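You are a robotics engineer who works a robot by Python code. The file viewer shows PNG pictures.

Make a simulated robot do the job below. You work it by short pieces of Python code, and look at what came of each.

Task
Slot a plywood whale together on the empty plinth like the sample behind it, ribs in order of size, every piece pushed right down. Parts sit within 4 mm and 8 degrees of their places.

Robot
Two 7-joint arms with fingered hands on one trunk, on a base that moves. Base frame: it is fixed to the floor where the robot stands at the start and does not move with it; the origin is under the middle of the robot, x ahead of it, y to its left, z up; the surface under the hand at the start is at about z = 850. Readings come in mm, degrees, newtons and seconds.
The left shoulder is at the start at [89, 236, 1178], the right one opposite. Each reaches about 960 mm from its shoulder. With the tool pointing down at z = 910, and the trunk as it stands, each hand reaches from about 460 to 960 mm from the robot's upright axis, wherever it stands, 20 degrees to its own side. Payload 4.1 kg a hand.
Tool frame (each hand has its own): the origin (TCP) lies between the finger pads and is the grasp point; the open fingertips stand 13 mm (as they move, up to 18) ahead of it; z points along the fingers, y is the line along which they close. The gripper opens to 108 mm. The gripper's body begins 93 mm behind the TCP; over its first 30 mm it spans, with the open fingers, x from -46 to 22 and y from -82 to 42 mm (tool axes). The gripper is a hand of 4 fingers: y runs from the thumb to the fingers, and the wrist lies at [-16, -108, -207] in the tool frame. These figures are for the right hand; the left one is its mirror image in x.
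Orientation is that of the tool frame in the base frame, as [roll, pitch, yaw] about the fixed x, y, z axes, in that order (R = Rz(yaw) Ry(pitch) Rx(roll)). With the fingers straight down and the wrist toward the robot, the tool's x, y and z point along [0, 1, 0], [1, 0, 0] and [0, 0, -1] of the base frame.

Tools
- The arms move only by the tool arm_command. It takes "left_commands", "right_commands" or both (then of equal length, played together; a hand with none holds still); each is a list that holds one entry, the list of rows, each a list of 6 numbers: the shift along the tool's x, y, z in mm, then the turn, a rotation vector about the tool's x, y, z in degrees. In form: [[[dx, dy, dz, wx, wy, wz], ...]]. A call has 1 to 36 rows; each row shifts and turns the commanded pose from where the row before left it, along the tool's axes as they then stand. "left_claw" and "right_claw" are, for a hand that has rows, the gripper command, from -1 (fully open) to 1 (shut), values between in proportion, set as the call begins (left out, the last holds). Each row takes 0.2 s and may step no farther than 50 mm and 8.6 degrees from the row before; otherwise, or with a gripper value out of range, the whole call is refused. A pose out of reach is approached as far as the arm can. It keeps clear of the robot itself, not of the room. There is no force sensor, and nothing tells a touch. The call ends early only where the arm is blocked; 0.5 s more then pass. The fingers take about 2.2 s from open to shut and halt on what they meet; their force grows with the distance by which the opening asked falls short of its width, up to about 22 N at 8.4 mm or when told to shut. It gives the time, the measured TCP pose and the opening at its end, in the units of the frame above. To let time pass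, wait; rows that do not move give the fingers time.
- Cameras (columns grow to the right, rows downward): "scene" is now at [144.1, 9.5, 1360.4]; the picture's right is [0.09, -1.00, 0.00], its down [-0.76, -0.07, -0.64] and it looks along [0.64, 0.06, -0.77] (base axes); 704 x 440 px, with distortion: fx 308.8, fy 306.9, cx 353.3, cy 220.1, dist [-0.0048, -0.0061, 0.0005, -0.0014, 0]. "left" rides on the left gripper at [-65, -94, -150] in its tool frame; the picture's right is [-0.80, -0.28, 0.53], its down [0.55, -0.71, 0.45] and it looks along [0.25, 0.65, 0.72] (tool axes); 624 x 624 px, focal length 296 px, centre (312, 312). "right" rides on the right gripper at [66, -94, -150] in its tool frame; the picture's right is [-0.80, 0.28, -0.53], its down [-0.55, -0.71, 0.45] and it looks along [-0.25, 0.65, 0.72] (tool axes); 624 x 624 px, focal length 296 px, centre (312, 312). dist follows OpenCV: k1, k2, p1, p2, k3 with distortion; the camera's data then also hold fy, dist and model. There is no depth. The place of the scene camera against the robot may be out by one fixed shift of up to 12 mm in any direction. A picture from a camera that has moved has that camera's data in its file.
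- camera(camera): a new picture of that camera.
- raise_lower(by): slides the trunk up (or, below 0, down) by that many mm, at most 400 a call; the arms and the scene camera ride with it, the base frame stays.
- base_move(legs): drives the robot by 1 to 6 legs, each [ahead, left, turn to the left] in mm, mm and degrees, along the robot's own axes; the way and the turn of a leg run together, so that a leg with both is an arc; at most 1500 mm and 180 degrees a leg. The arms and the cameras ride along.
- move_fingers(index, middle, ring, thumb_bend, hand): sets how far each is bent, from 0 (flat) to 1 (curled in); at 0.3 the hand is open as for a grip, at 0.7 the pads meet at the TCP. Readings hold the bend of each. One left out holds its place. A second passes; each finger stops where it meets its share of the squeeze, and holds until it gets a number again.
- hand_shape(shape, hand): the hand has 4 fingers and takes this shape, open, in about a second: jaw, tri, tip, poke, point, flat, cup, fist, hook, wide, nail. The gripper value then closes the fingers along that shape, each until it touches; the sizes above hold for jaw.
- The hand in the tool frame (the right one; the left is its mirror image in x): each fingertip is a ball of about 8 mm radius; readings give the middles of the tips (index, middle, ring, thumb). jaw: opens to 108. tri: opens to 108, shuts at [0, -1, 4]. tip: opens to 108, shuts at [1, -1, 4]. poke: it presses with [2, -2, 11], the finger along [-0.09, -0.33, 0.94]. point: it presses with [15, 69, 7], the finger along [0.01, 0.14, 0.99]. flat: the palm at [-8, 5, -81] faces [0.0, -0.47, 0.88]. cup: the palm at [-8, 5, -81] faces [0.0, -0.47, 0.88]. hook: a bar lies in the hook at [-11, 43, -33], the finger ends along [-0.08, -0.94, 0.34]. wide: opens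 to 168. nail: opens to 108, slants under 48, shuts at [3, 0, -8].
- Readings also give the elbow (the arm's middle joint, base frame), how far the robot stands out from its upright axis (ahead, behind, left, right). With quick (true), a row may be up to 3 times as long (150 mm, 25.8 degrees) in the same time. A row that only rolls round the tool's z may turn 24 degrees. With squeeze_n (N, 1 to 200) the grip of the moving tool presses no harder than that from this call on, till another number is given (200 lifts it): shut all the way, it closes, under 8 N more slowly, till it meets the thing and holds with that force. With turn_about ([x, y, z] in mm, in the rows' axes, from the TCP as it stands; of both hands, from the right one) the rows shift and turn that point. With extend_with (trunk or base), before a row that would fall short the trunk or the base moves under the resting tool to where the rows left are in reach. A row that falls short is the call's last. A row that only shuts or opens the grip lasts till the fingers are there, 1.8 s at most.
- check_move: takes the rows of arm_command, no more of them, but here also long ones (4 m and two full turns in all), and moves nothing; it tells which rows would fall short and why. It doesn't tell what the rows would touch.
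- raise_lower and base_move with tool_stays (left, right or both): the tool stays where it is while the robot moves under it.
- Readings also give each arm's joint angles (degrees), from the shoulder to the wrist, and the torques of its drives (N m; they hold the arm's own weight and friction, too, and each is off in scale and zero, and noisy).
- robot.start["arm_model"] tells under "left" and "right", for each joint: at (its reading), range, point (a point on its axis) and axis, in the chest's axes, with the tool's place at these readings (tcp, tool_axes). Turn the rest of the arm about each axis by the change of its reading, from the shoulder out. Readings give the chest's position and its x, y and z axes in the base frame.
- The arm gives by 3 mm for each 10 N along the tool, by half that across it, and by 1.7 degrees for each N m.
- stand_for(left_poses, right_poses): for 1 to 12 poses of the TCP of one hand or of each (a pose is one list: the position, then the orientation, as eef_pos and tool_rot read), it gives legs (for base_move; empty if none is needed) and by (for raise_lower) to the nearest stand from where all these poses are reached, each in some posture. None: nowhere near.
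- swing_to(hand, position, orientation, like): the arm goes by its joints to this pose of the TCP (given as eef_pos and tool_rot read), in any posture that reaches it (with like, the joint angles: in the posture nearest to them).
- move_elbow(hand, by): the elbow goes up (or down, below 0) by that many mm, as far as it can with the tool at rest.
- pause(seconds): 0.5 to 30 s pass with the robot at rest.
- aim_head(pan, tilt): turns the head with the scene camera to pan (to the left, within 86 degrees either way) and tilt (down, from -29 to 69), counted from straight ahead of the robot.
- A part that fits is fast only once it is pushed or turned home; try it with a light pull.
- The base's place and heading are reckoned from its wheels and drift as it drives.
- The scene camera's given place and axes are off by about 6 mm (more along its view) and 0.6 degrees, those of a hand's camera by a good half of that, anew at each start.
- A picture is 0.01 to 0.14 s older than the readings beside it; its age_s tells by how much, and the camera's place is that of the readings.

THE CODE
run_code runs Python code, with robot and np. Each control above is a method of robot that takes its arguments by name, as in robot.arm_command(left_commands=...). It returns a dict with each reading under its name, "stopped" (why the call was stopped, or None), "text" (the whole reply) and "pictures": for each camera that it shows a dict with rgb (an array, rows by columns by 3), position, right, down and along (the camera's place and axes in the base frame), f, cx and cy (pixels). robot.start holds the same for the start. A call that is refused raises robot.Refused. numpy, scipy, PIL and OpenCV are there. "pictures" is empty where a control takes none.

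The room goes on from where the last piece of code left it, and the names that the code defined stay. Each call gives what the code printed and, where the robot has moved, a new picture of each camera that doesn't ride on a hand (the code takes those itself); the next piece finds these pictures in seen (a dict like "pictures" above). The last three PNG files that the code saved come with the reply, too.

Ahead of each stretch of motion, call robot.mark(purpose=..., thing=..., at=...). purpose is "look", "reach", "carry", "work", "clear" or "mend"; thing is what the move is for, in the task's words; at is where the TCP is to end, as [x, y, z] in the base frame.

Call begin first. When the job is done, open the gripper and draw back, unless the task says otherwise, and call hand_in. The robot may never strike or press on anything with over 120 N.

Request:
begin()

```text
The code runs in /workdir/runs/start0.
time: 0.0
left_eef_pos: [579.9, 325.4, 1174.1]
left_tool_rot: [-179.9, -0.1, 90.0]
left_grip_width: 107.4
left_shape: jaw
left_bend: [0.3, 0.3, 0.3, 0.3]
left_fingertips: [[-9.1, 60.5, 4.1], [10.0, 61.9, 4.3], [28.1, 62.2, -0.2], [7.4, -61.2, 1.6]]
left_joint angles: [58.8, 74.2, -21.0, 126.2, 75.7, -100.0, 57.0]
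left_joint torques: [14.89, 9.14, 8.9, -0.93, -1.01, 0.7, 0.05]
left_elbow: [290.1, 564.5, 1186.7]
right_eef_pos: [671.6, -78.3, 1178.4]
right_tool_rot: [-179.9, -0.1, 90.1]
right_grip_width: 107.7
right_shape: jaw
right_bend: [0.3, 0.3, 0.3, 0.3]
right_fingertips: [[8.9, 60.8, 4.9], [-9.9, 61.9, 3.8], [-27.6, 61.4, -0.2], [-6.9, -61.1, 1.6]]
right_joint angles: [91.7, 46.3, -49.7, 85.7, -113.8, 95.9, -127.0]
right_joint torques: [24.72, 8.31, 9.43, 0.22, 0.27, -0.5, -0.02]
right_elbow: [437.2, -379.2, 1265.8]
trunk travel left (down, up): [-675.0, 265.0]
robot x, y, heading: [0.4, -2.2, -0.0]
stands out: [755.0, 289.0, 644.0, 461.0]
chest position: [5.2, 2.6, 1167.7]
chest axes: [[1.0, 0.0, -0.0043], [0.0, 1.0, -0.001], [0.0043, 0.001, 1.0]]
head pan, tilt: [5.3, 49.8]
at 0 s; pictures: scene
```

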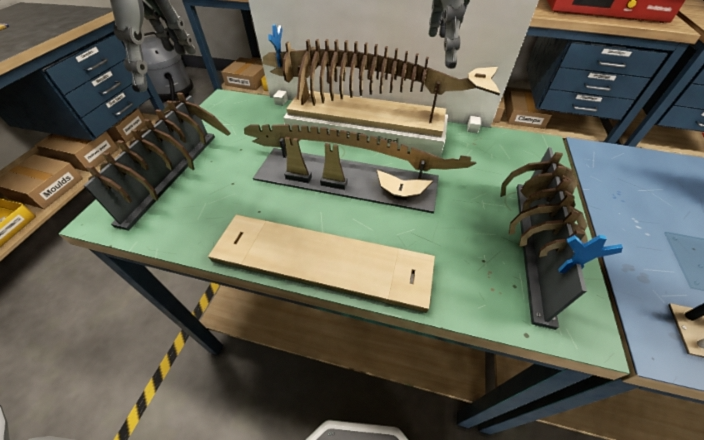

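```python
import numpy as np, cv2, json
from PIL import Image
print(robot.start.keys())
print({k:(v if k not in('pictures','text') else None) for k,v in robot.start.items()})
pics={}
for c in ['scene','left','right']:
    r=robot.camera(camera=c)
    p=r['pictures'][c]
    pics[c]=p
    print(c,{k:v for k,v in p.items() if k!='rgb'})
def save(rgb,name,box=None,s=1):
    im=Image.fromarray(np.asarray(rgb).astype(np.uint8))
    if box: im=im.crop(box)
    if s!=1: im=im.resize((int(im.width*s),int(im.height*s)),Image.BICUBIC)
    im.save(name)
save(pics['scene']['rgb'],'s0.png',(40,0,660,360),3)
save(pics['left']['rgb'],'l0.png',None,1.6)
save(pics['right']['rgb'],'r0.png',None,1.6)
```

```text
dict_keys(['stopped', 'text', 'time', 'left_eef_pos', 'left_tool_rot', 'left_grip_width', 'left_shape', 'left_bend', 'left_fingertips', 'left_joint angles', 'left_joint torques', 'left_elbow', 'right_eef_pos', 'right_tool_rot', 'right_grip_width', 'right_shape', 'right_bend', 'right_fingertips', 'right_joint angles', 'right_joint torques', 'right_elbow', 'trunk travel left (down, up)', 'robot x, y, heading', 'stands out', 'chest position', 'chest axes', 'head pan, tilt', 'pictures', 'arm_model'])
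{'stopped': None, 'text': None, 'time': 0.0, 'left_eef_pos': [579.9, 325.4, 1174.1], 'left_tool_rot': [-179.9, -0.1, 90.0], 'left_grip_width': 107.4, 'left_shape': 'jaw', 'left_bend': [0.3, 0.3, 0.3, 0.3], 'left_fingertips': [[-9.1, 60.5, 4.1], [10.0, 61.9, 4.3], [28.1, 62.2, -0.2], [7.4, -61.2, 1.6]], 'left_joint angles': [58.8, 74.2, -21.0, 126.2, 75.7, -100.0, 57.0], 'left_joint torques': [14.89, 9.14, 8.9, -0.93, -1.01, 0.7, 0.05], 'left_elbow': [290.1, 564.5, 1186.7], 'right_eef_pos': [671.6, -78.3, 1178.4], 'right_tool_rot': [-179.9, -0.1, 90.1], 'right_grip_width': 107.7, 'right_shape': 'jaw', 'right_bend': [0.3, 0.3, 0.3, 0.3], 'right_fingertips': [[8.9, 60.8, 4.9], [-9.9, 61.9, 3.8], [-27.6, 61.4, -0.2], [-6.9, -61.1, 1.6]], 'right_joint angles': [91.7, 46.3, -49.7, 85.7, -113.8, 95.9, -127.0], 'right_joint torques': [24.72, 8.31, 9.43, 0.22, 0.27, -0.5, -0.02], 'right_elbow': [437.2, -379.2, 1265.8], 'trunk travel left (down, up)': [-675.0, 265.0], 'robot x, y, heading': [0.4, -2.2, -0.0], 'stands out': [755.0, 289.0, 644.0, 461.0], 'chest position': [5.2, 2.6, 1167.7], 'chest axes': [[1.0, 0.0, -0.0043], [0.0, 1.0, -0.001], [0.0043, 0.001, 1.0]], 'head pan, tilt': [5.3, 49.8], 'pictures': None, 'arm_model': {'left': {'at': [58.8, 74.21, -20.98, 126.24, 75.69, -99.99, 57.0], 'range': [[-66.0, 170.0], [-23.0, 147.0], [-147.0, 147.0], [2.0, 144.0], [-164.0, 164.0], [-115.0, 115.0], [-172.0, 172.0]], 'point': [[64.9, 164.5, 0.7], [83.5, 235.0, 10.9], [137.0, 336.6, 8.8], [285.1, 561.9, 21.4], [344.5, 490.0, 80.2], [459.8, 339.8, 217.3], [493.2, 339.9, 173.6]], 'axis': [[0.0013, -0.9551, -0.2964], [0.5145, -0.2536, 0.8191], [-0.4657, -0.8848, 0.0186], [0.488, -0.2743, -0.8286], [-0.3201, 0.8269, -0.4623], [-0.6662, -0.5434, -0.5108], [-0.6079, -0.0011, 0.794]], 'slides':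 [False, False, False, False, False, False, False], 'tcp': [569.6, 323.9, 11.1], 'tool_axes': [[0.0004, 1.0, 0.0017], [1.0, -0.0004, 0.0077], [0.0077, 0.0017, -1.0]]}, 'right': {'at': [91.73, 46.29, -49.65, 85.71, -113.82, 95.87, -127.03], 'range': [[-66.0, 170.0], [-23.0, 147.0], [-147.0, 147.0], [2.0, 144.0], [-164.0, 164.0], [-115.0, 115.0], [-172.0, 172.0]], 'point': [[64.9, -166.8, 0.4], [86.6, -233.8, 21.9], [186.8, -286.3, 41.6], [431.7, -382.6, 101.5], [502.0, -315.1, 153.0], [553.5, -97.6, 221.6], [586.9, -97.6, 177.9]], 'axis': [[-0.0013, -0.9556, 0.2946], [0.0343, -0.2945, -0.9551], [0.8726, -0.457, 0.1723], [-0.3416, -0.319, 0.8841], [0.4134, 0.7938, 0.4461], [-0.6342, 0.6026, -0.4844], [0.6076, 0.001, -0.7942]], 'slides': [False, False, False, False, False, False, False], 'tcp': [663.2, -81.2, 15.5], 'tool_axes': [[-0.0003, 1.0, 0.0011], [1.0, 0.0003, 0.0073], [0.0073, 0.0011, -1.0]]}}}
scene {'position': array([ 144.1,    9.5, 1360.4]), 'right': array([ 9.220e-02, -9.957e-01,  6.000e-04]), 'down': array([-0.7639, -0.0711, -0.6414]), 'along': array([ 0.6387,  0.0587, -0.7672]), 'f': 308.8, 'cx': 353.3, 'cy': 220.1, 'fy': 306.9, 'dist': array([-0.0048, -0.0061,  0.0005, -0.0014,  0.    ]), 'model': 'radial', 'age_s': 0.055}
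left {'position': array([ 485.6,  261.5, 1323.4]), 'right': array([-0.2841, -0.7982, -0.5312]), 'down': array([-0.706 ,  0.549 , -0.4474]), 'along': array([ 0.6488,  0.2479, -0.7195]), 'f': 295.5, 'cx': 312.0, 'cy': 312.0, 'age_s': 0.034}
right {'position': array([ 580.1,  -13.4, 1327.3]), 'right': array([ 0.2833, -0.7967,  0.5338]), 'down': array([-0.7058, -0.55  , -0.4464]), 'along': array([ 0.6492, -0.2503, -0.7182]), 'f': 295.5, 'cx': 312.0, 'cy': 312.0, 'age_s': 0.031}
at 0 s; pictures: s0.png, l0.png, r0.png
```

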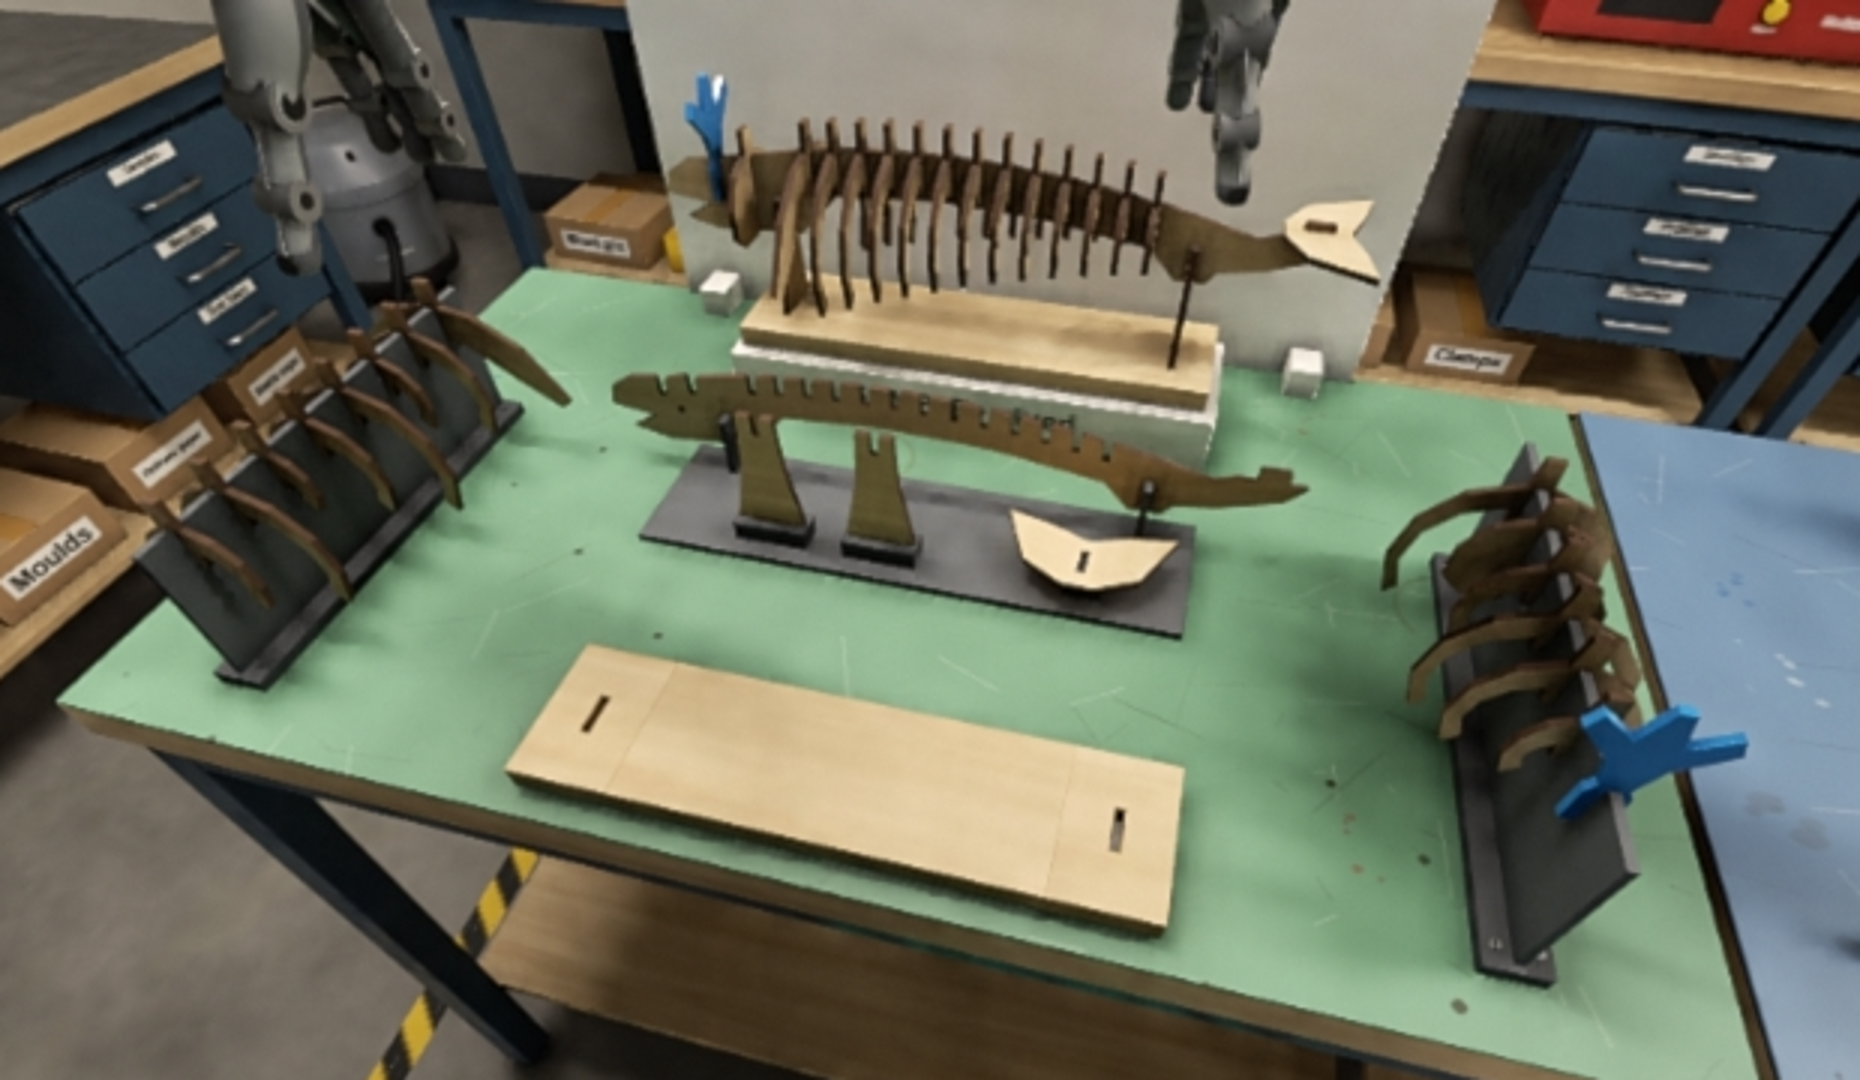

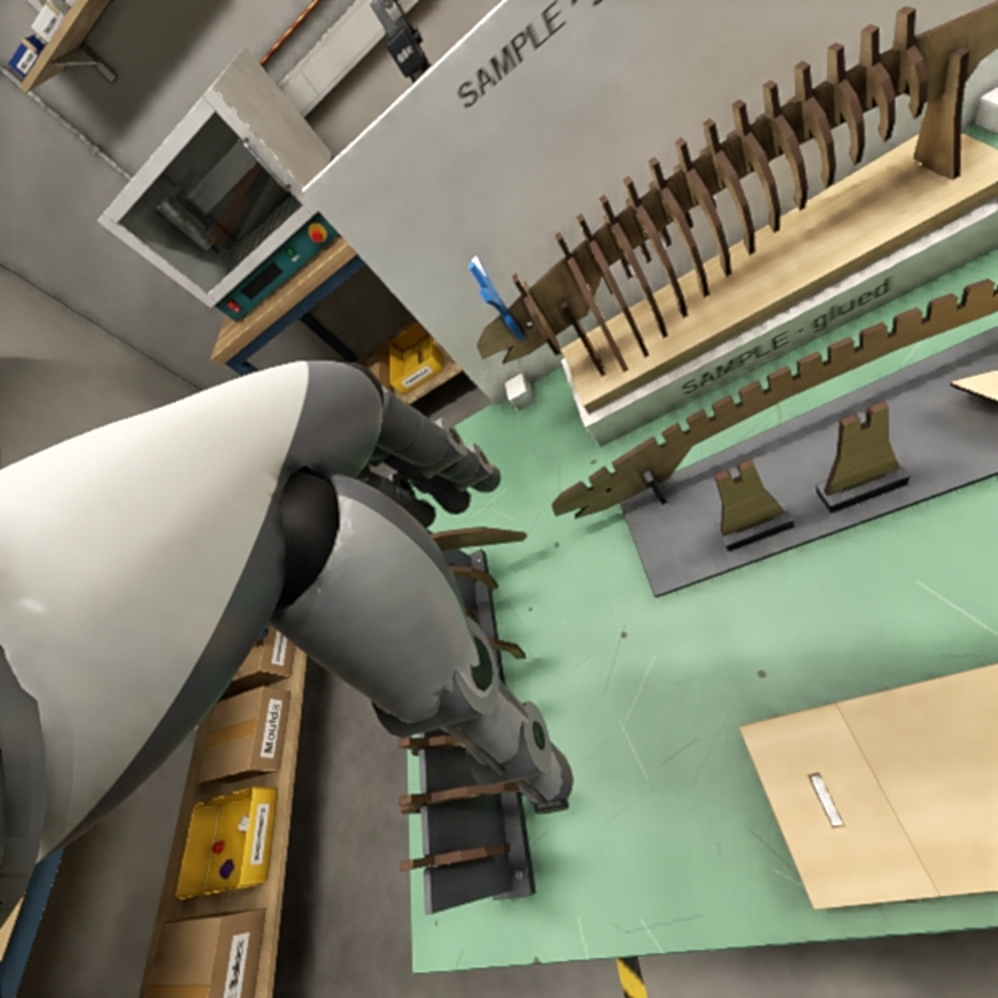

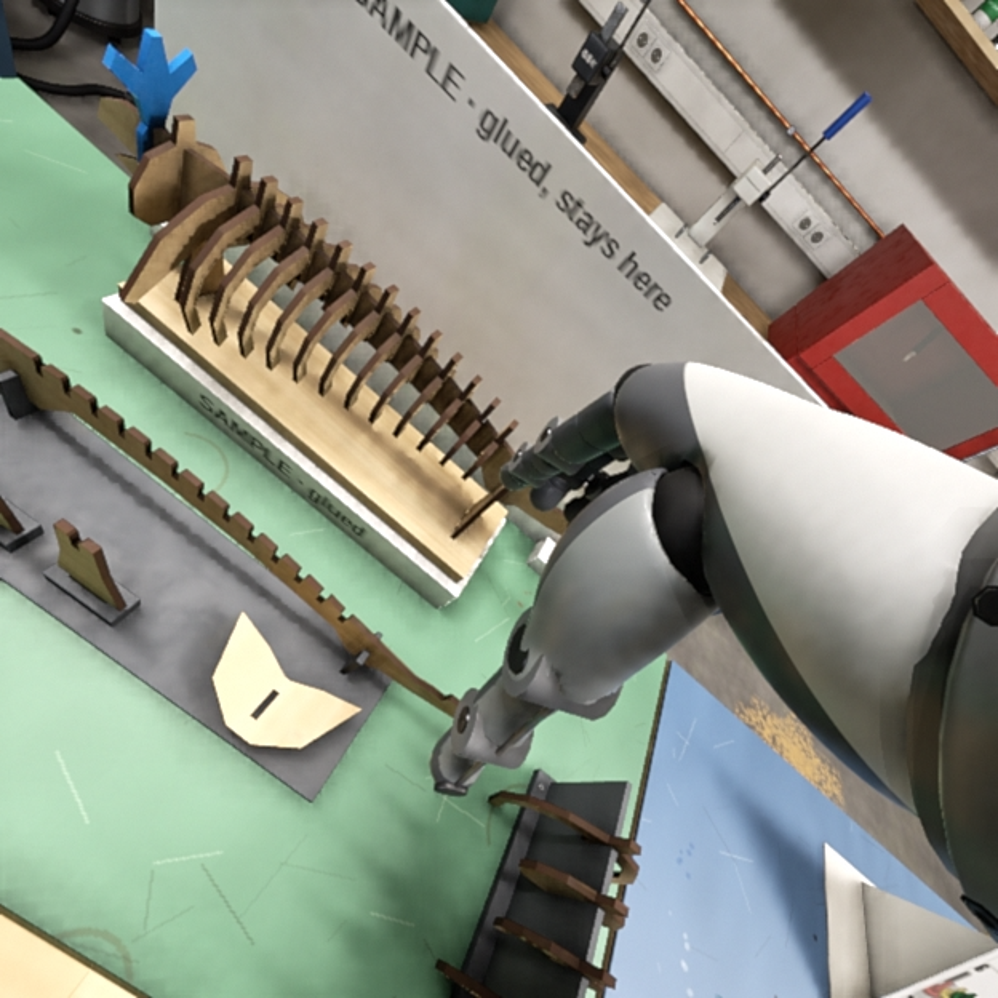

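```python
import time, os
print(os.getcwd(), os.listdir('.'))
save(pics['scene']['rgb'],'a.png',(240,10,520,230),6)
save(pics['scene']['rgb'],'b.png',(70,80,250,240),8)
save(pics['scene']['rgb'],'c.png',(480,130,640,340),7)
```

```text
/workdir/runs/start0 ['now.json', '.link', 's0.png', '.new', '.mark', '.shown', 'l0.png', 'printed.txt', 'pics', 'r0.png']
at 0 s; pictures: a.png, b.png, c.png
```

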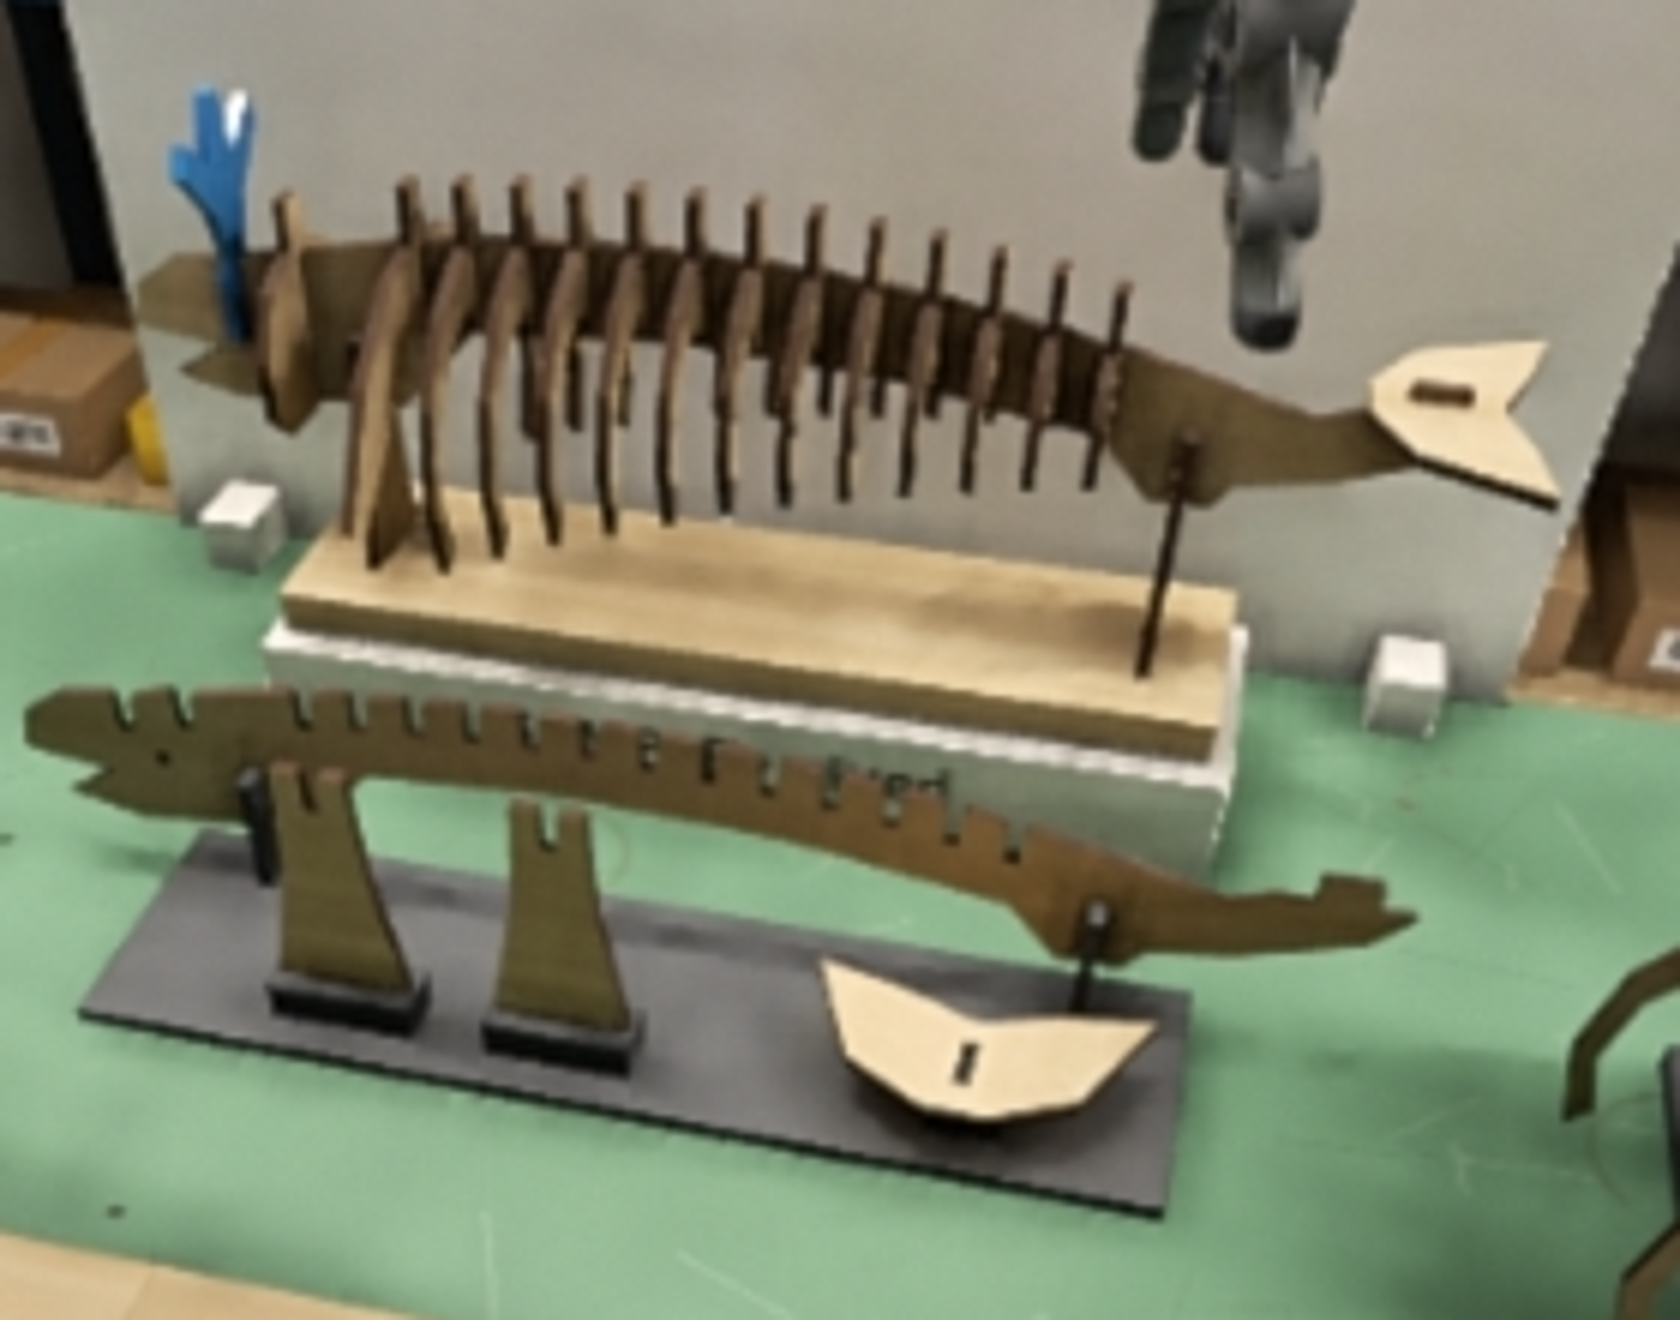

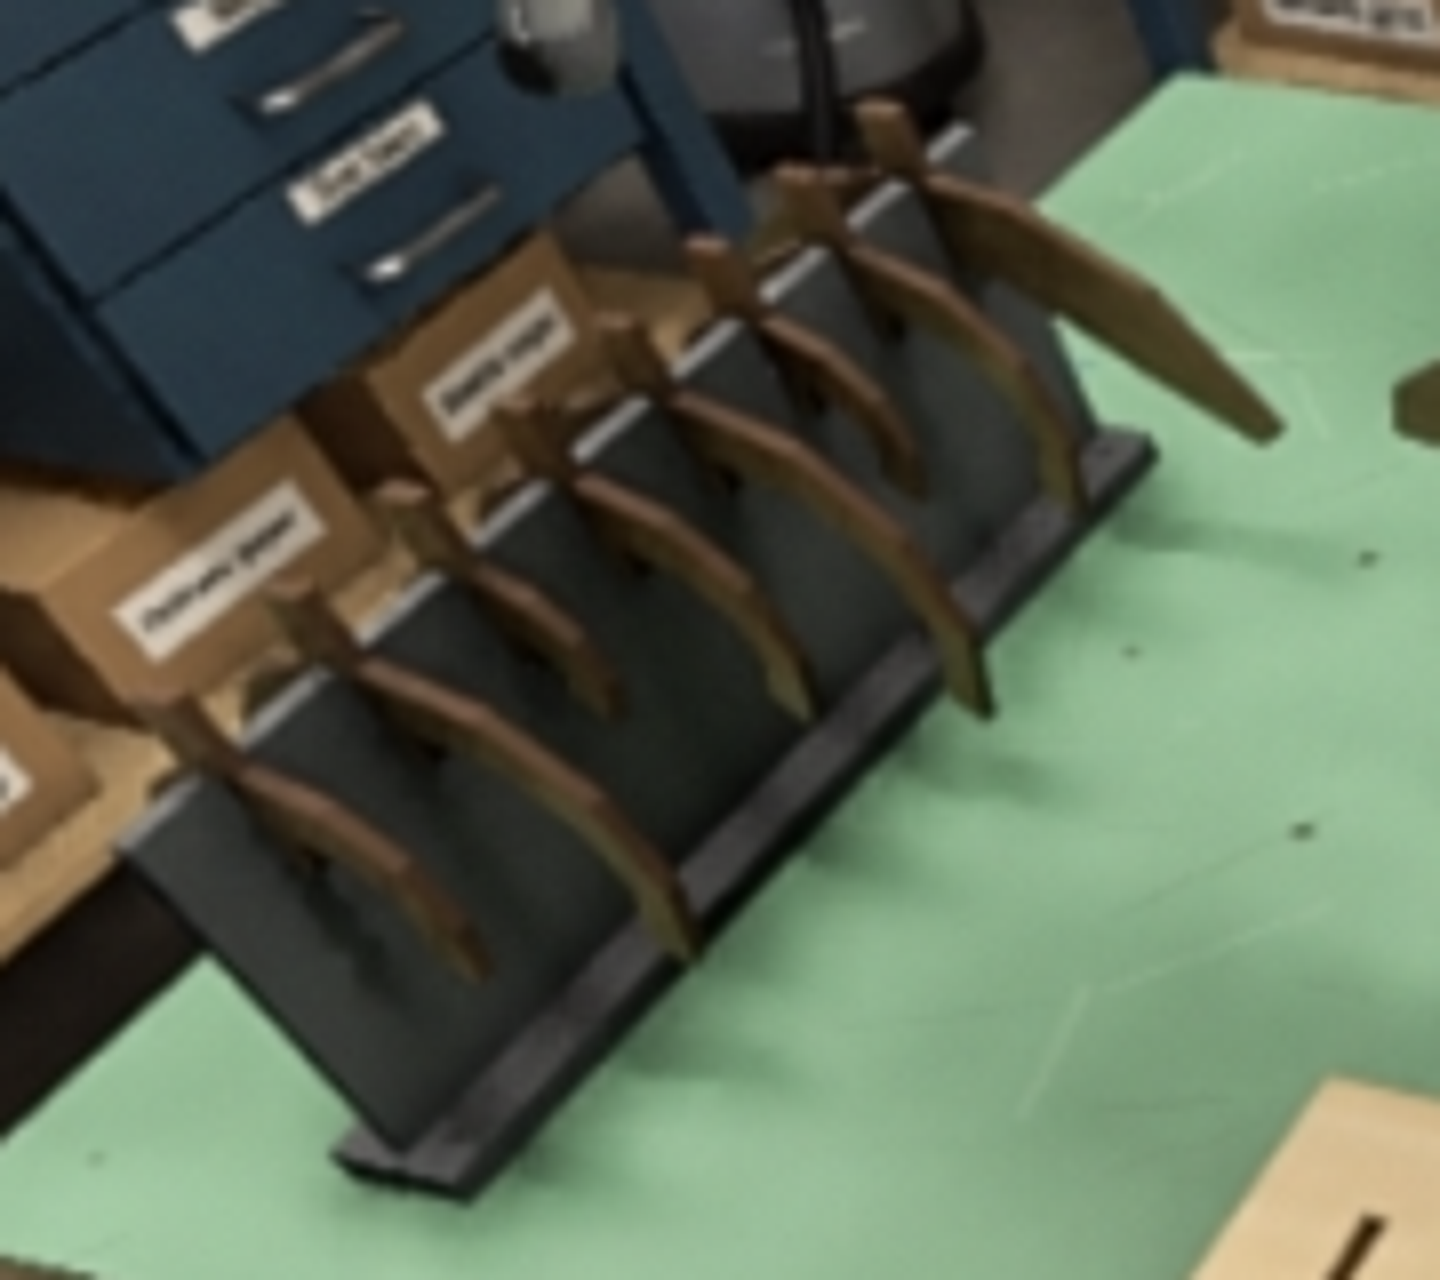

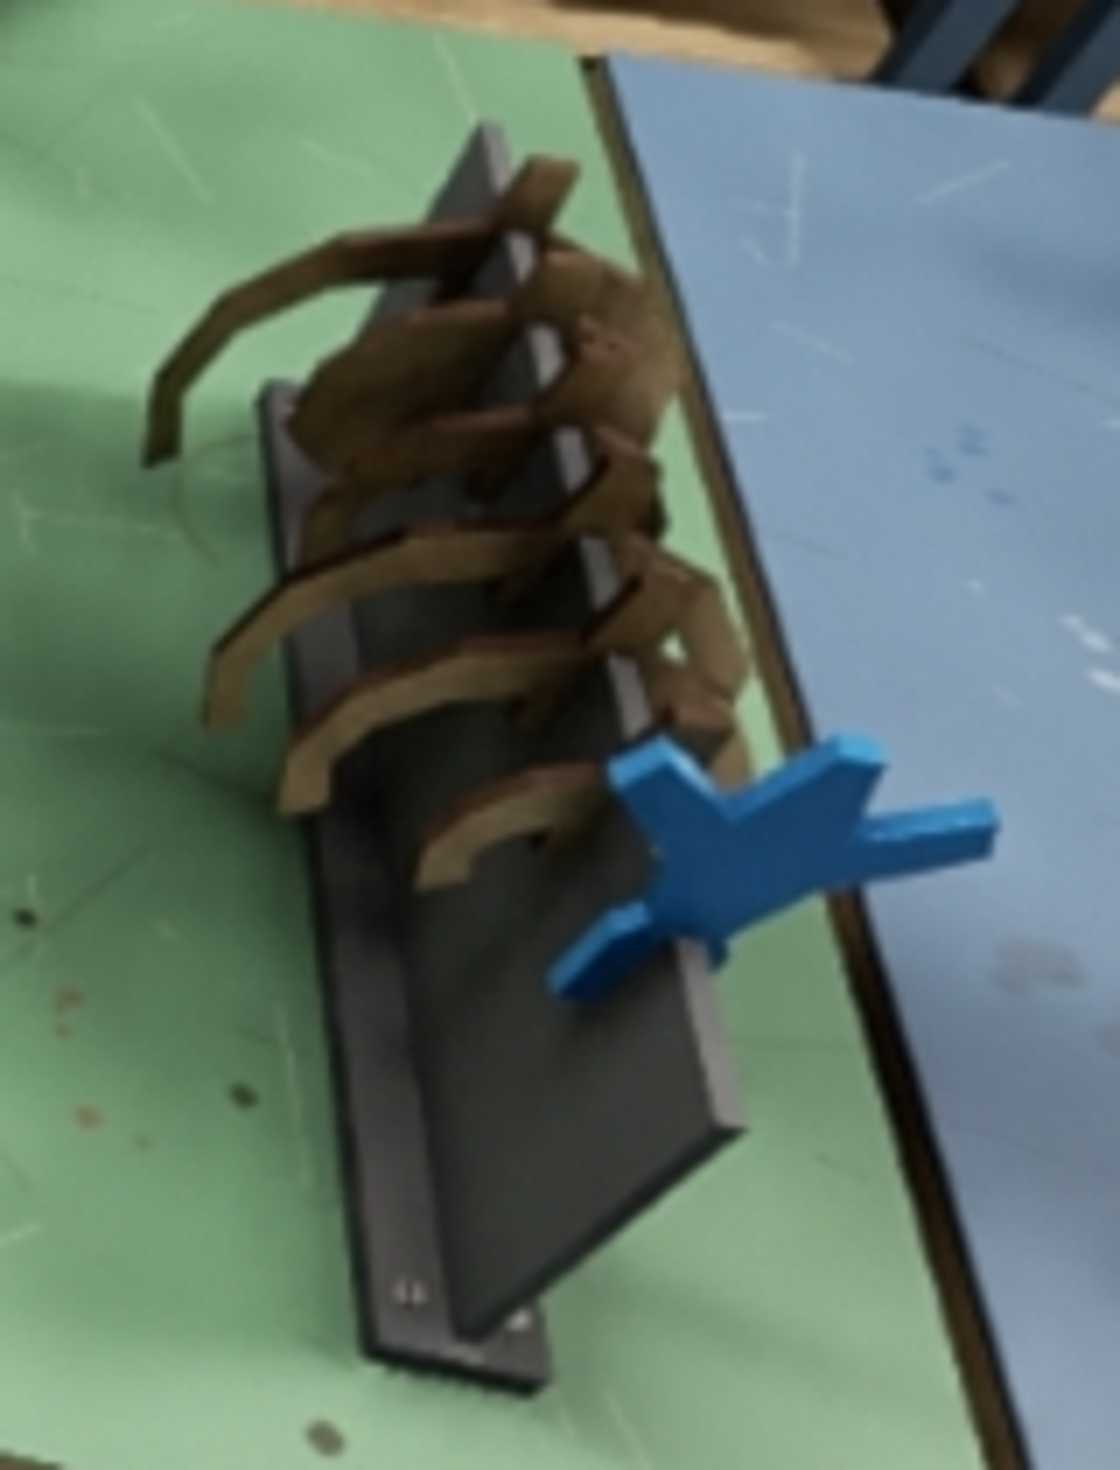

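```python
lib = r'''
import numpy as np, cv2, pickle, os
from PIL import Image, ImageDraw
from scipy.spatial.transform import Rotation as Rot
from scipy.optimize import least_squares
np.set_printoptions(precision=2,suppress=True,linewidth=160)
def camR(p):
    M=np.stack([p['right'],p['down'],p['along']],1).astype(float)
    U,S,Vt=np.linalg.svd(M); return U@Vt
def proj(p,X):
    X=np.atleast_2d(np.asarray(X,float)); R=p.get('R',None)
    if R is None: R=camR(p)
    Y=(X-p['position'])@R
    x=Y[:,0]/Y[:,2]; y=Y[:,1]/Y[:,2]
    if 'dist' in p:
        k1,k2,p1,p2,k3=p['dist']; r2=x*x+y*y; d=1+k1*r2+k2*r2*r2+k3*r2**3
        x,y=x*d+2*p1*x*y+p2*(r2+2*x*x), y*d+p1*(r2+2*y*y)+2*p2*x*y
    return np.stack([p['f']*x+p['cx'],p.get('fy',p['f'])*y+p['cy']],1)
def ray(p,uv):
    uv=np.atleast_2d(np.asarray(uv,float)); R=p.get('R',None)
    if R is None: R=camR(p)
    xd=(uv[:,0]-p['cx'])/p['f']; yd=(uv[:,1]-p['cy'])/p.get('fy',p['f'])
    x,y=xd.copy(),yd.copy()
    if 'dist' in p:
        k1,k2,p1,p2,k3=p['dist']
        for i in range(10):
            r2=x*x+y*y; d=1+k1*r2+k2*r2*r2+k3*r2**3
            x,y=(xd-2*p1*x*y-p2*(r2+2*x*x))/d,(yd-p1*(r2+2*y*y)-2*p2*x*y)/d
    D=np.stack([x,y,np.ones_like(x)],1)@R.T
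    return D/np.linalg.norm(D,axis=1,keepdims=True)
def onplane(p,uv,P0,n):
    D=ray(p,uv); n=np.asarray(n,float)
    t=((np.asarray(P0,float)-p['position'])@n)/(D@n)
    return p['position']+D*t[:,None]
def onz(p,uv,z): return onplane(p,uv,[0,0,z],[0,0,1])
def tri(obs):
    A=np.zeros((3,3));b=np.zeros(3)
    for p,uv in obs:
        d=ray(p,uv)[0]; M=np.eye(3)-np.outer(d,d); A+=M; b+=M@p['position']
    X=np.linalg.solve(A,b)
    r=least_squares(lambda X:np.concatenate([proj(p,X)[0]-uv for p,uv in obs]),X)
    return r.x,r.fun
def view(p,name,box=None,s=4,grid=10,pts=None,lines=None,gain=1.0,gamma=1.0,ret=False):
    rgb=p['rgb'] if isinstance(p,dict) else p
    a=np.asarray(rgb).astype(float)/255
    a=np.clip((a*gain)**gamma,0,1)*255
    im=Image.fromarray(a.astype(np.uint8))
    if box is None: box=(0,0,im.width,im.height)
    box=tuple(int(round(b)) for b in box)
    im=im.crop(box); im=im.resize((int(im.width*s),int(im.height*s)),Image.BICUBIC)
    d=ImageDraw.Draw(im)
    T=lambda u,v:((u-box[0])*s,(v-box[1])*s)
    if grid:
        for u in range((box[0]//grid+1)*grid,box[2],grid):
            x,_=T(u,0); d.line([(x,0),(x,6)],fill=(255,255,0)); d.text((x+2,6),str(u),fill=(255,255,0))
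        for v in range((box[1]//grid+1)*grid,box[3],grid):
            _,y=T(0,v); d.line([(0,y),(6,y)],fill=(255,255,0)); d.text((8,y-5),str(v),fill=(255,255,0))
    if lines is not None:
        for L in lines:
            col=(255,0,0)
            if isinstance(L,tuple): L,col=L
            d.line([T(*q) for q in L],fill=col,width=1)
    if pts is not None:
        for q in pts:
            x,y=T(q[0],q[1]); d.line([(x-4,y),(x+4,y)],fill=(255,0,255)); d.line([(x,y-4),(x,y+4)],fill=(255,0,255))
    if ret: return im
    im.save(name)
def tile(ims,name,cols=None):
    cols=cols or len(ims); rows=(len(ims)+cols-1)//cols
    w=max(i.width for i in ims); h=max(i.height for i in ims)
    o=Image.new('RGB',(w*cols,h*rows))
    for k,i in enumerate(ims): o.paste(i,((k%cols)*w,(k//cols)*h))
    o.save(name)
def rpy2R(r): return Rot.from_euler('xyz',r,degrees=True).as_matrix()
def R2rpy(R): return Rot.from_matrix(R).as_euler('xyz',degrees=True)
'''
open('lib.py','w').write(lib); exec(lib)
S0,L0,R0=pics['scene'],pics['left'],pics['right']
view(L0,'a.png',(330,160,624,390),5.5,20)
view(R0,'b.png',(0,190,300,520),4.5,20)
view(L0,'c.png',(280,0,624,280),5,20)
```

```text
at 0 s; pictures: a.png, b.png, c.png
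```

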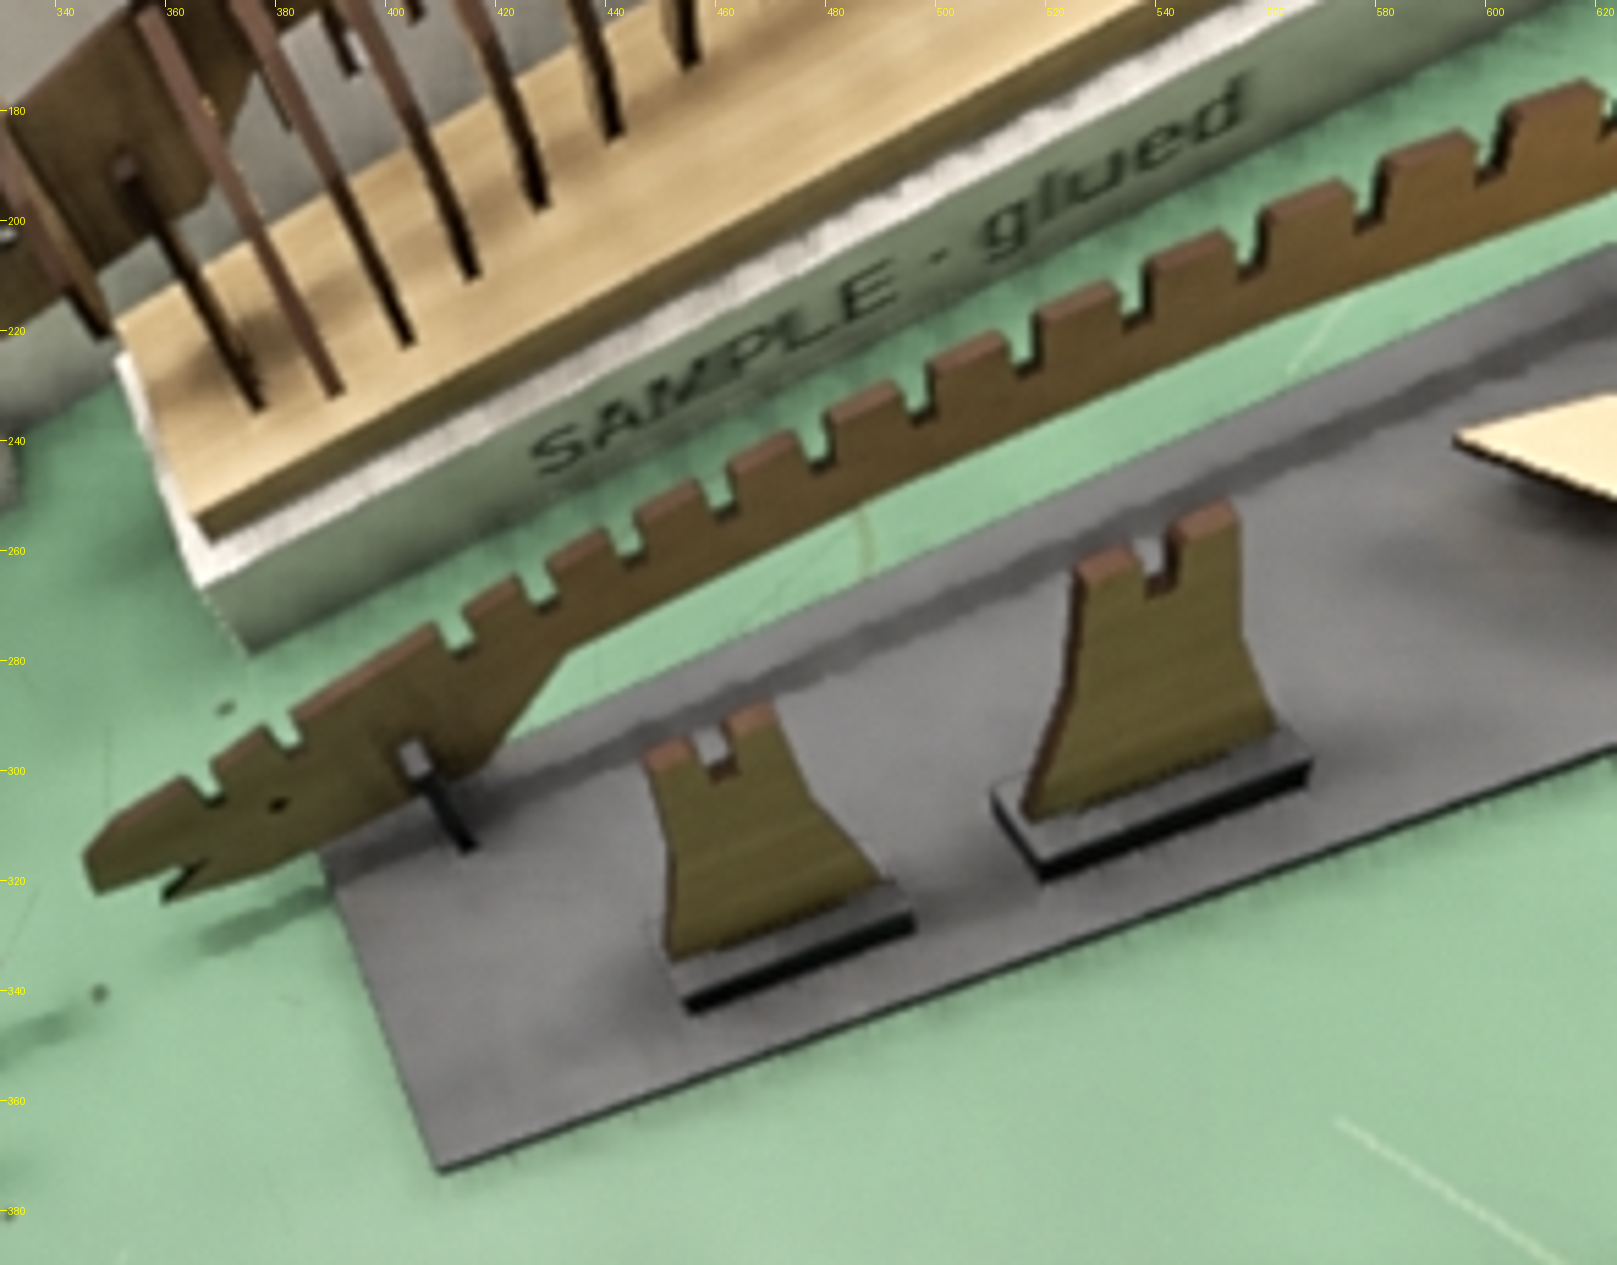

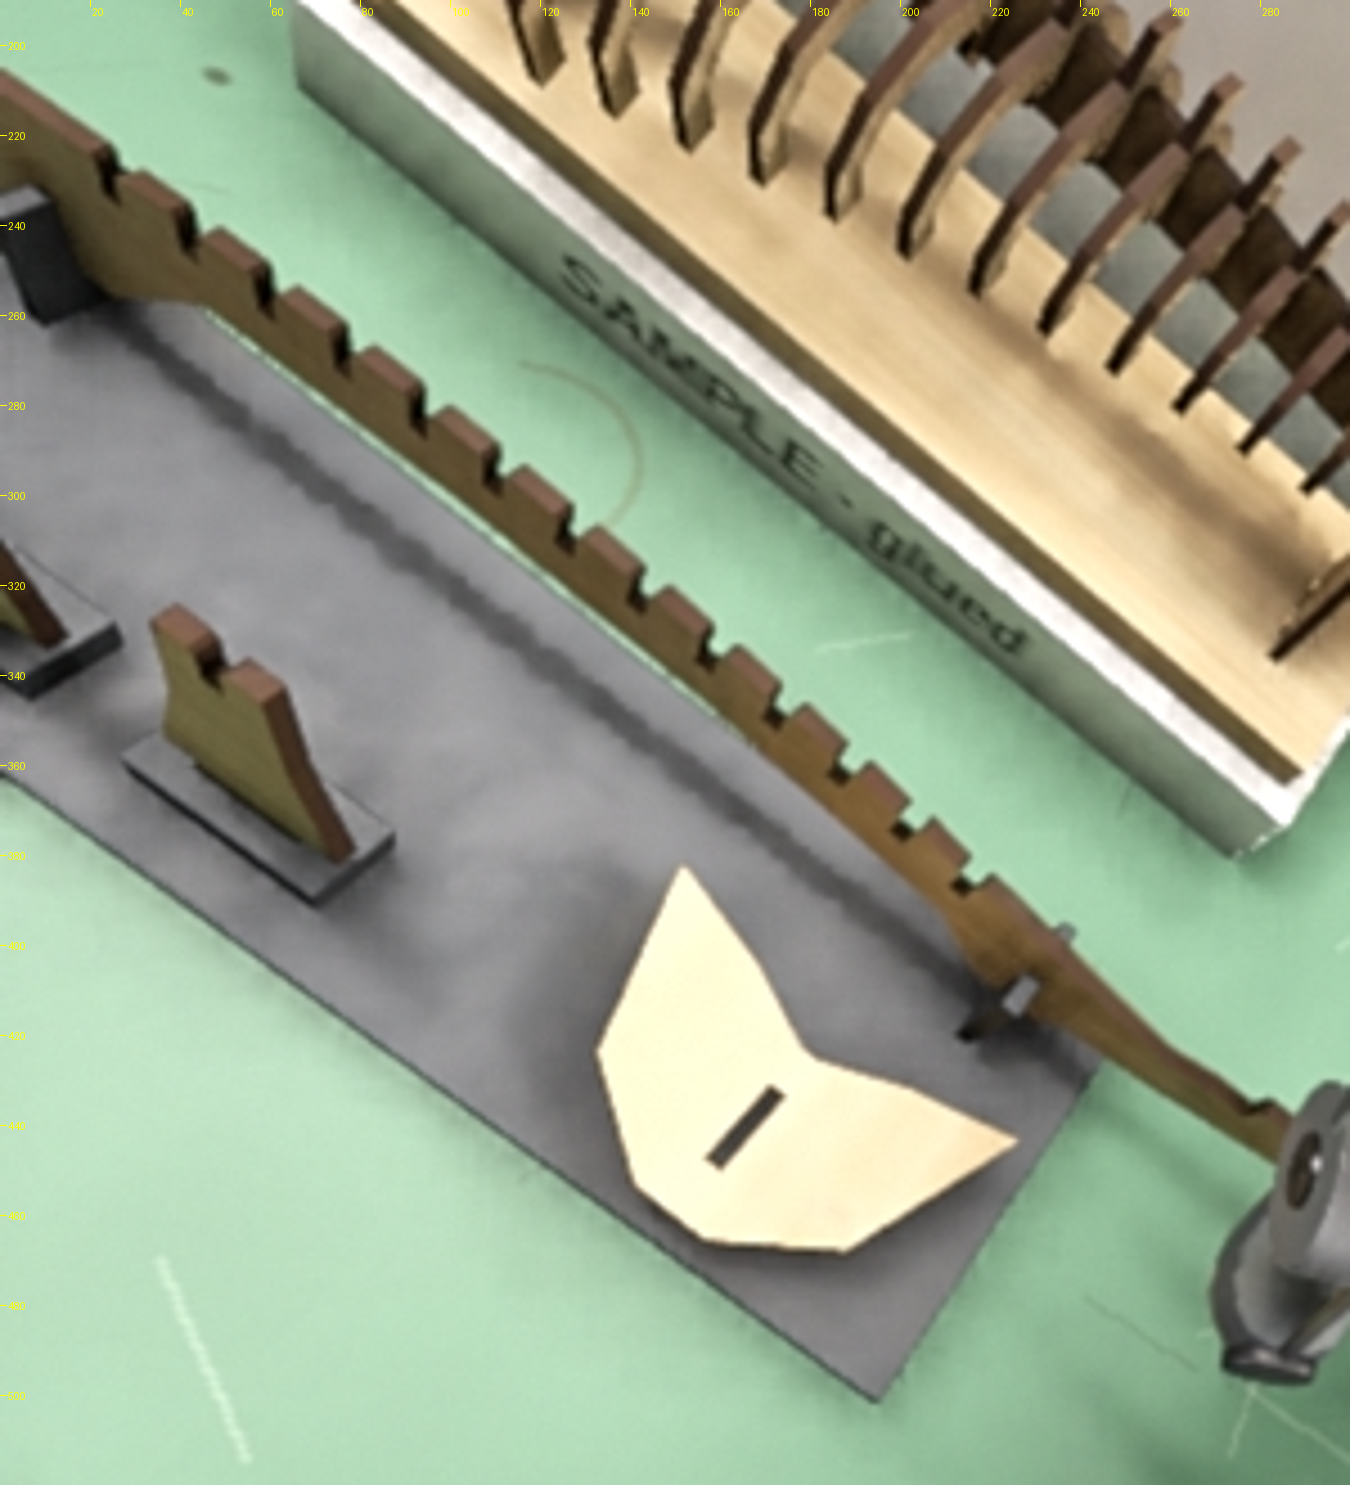

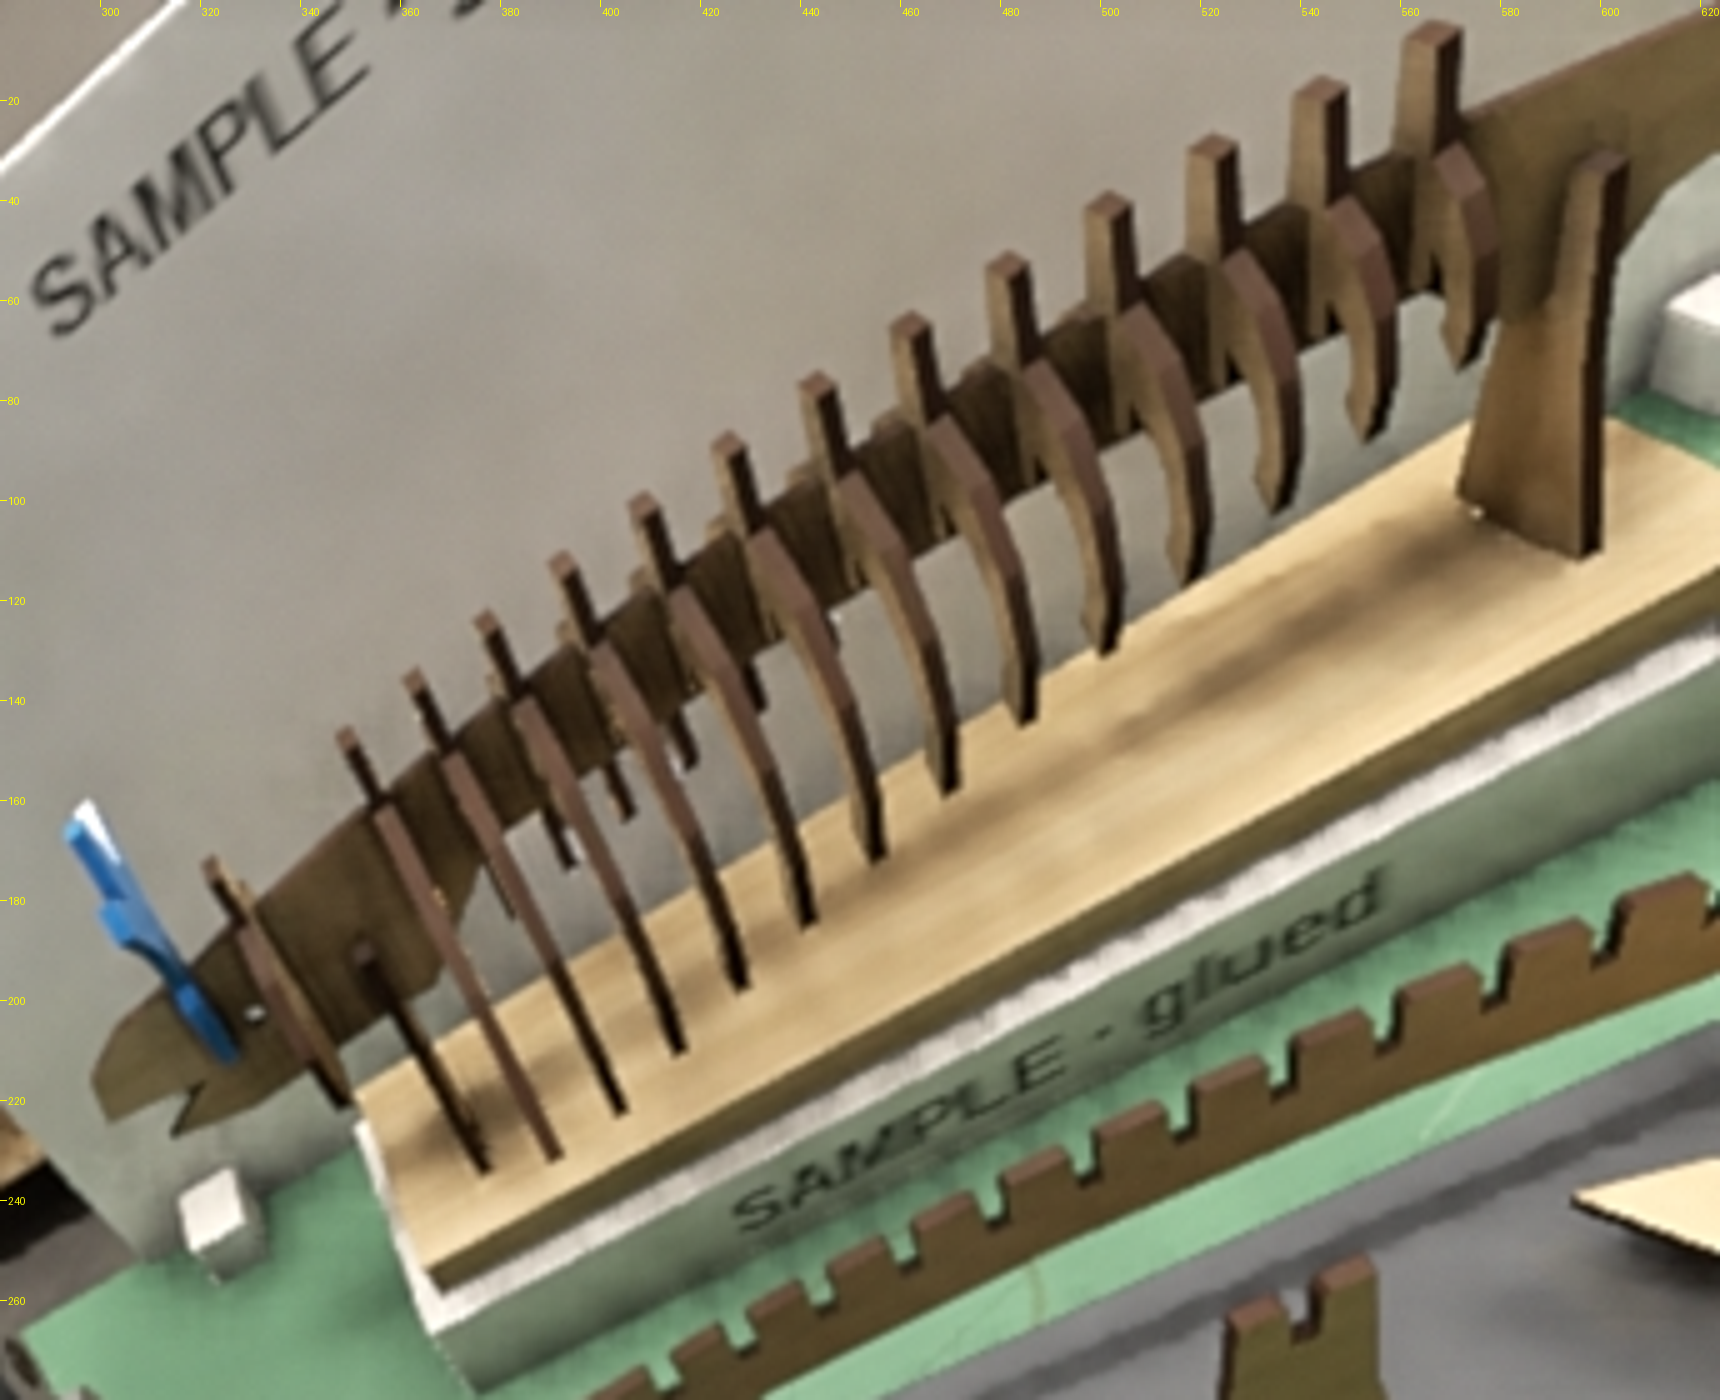

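```python
view(S0,'a.png',(200,205,445,320),7,10)
tile([view(L0,'',(440,400,624,600),5,20,ret=True),view(L0,'',(240,320,360,620),3.4,20,ret=True)],'b.png')
view(R0,'c.png',(260,460,420,624),6,20)
```

```text
at 0 s; pictures: a.png, b.png, c.png
```

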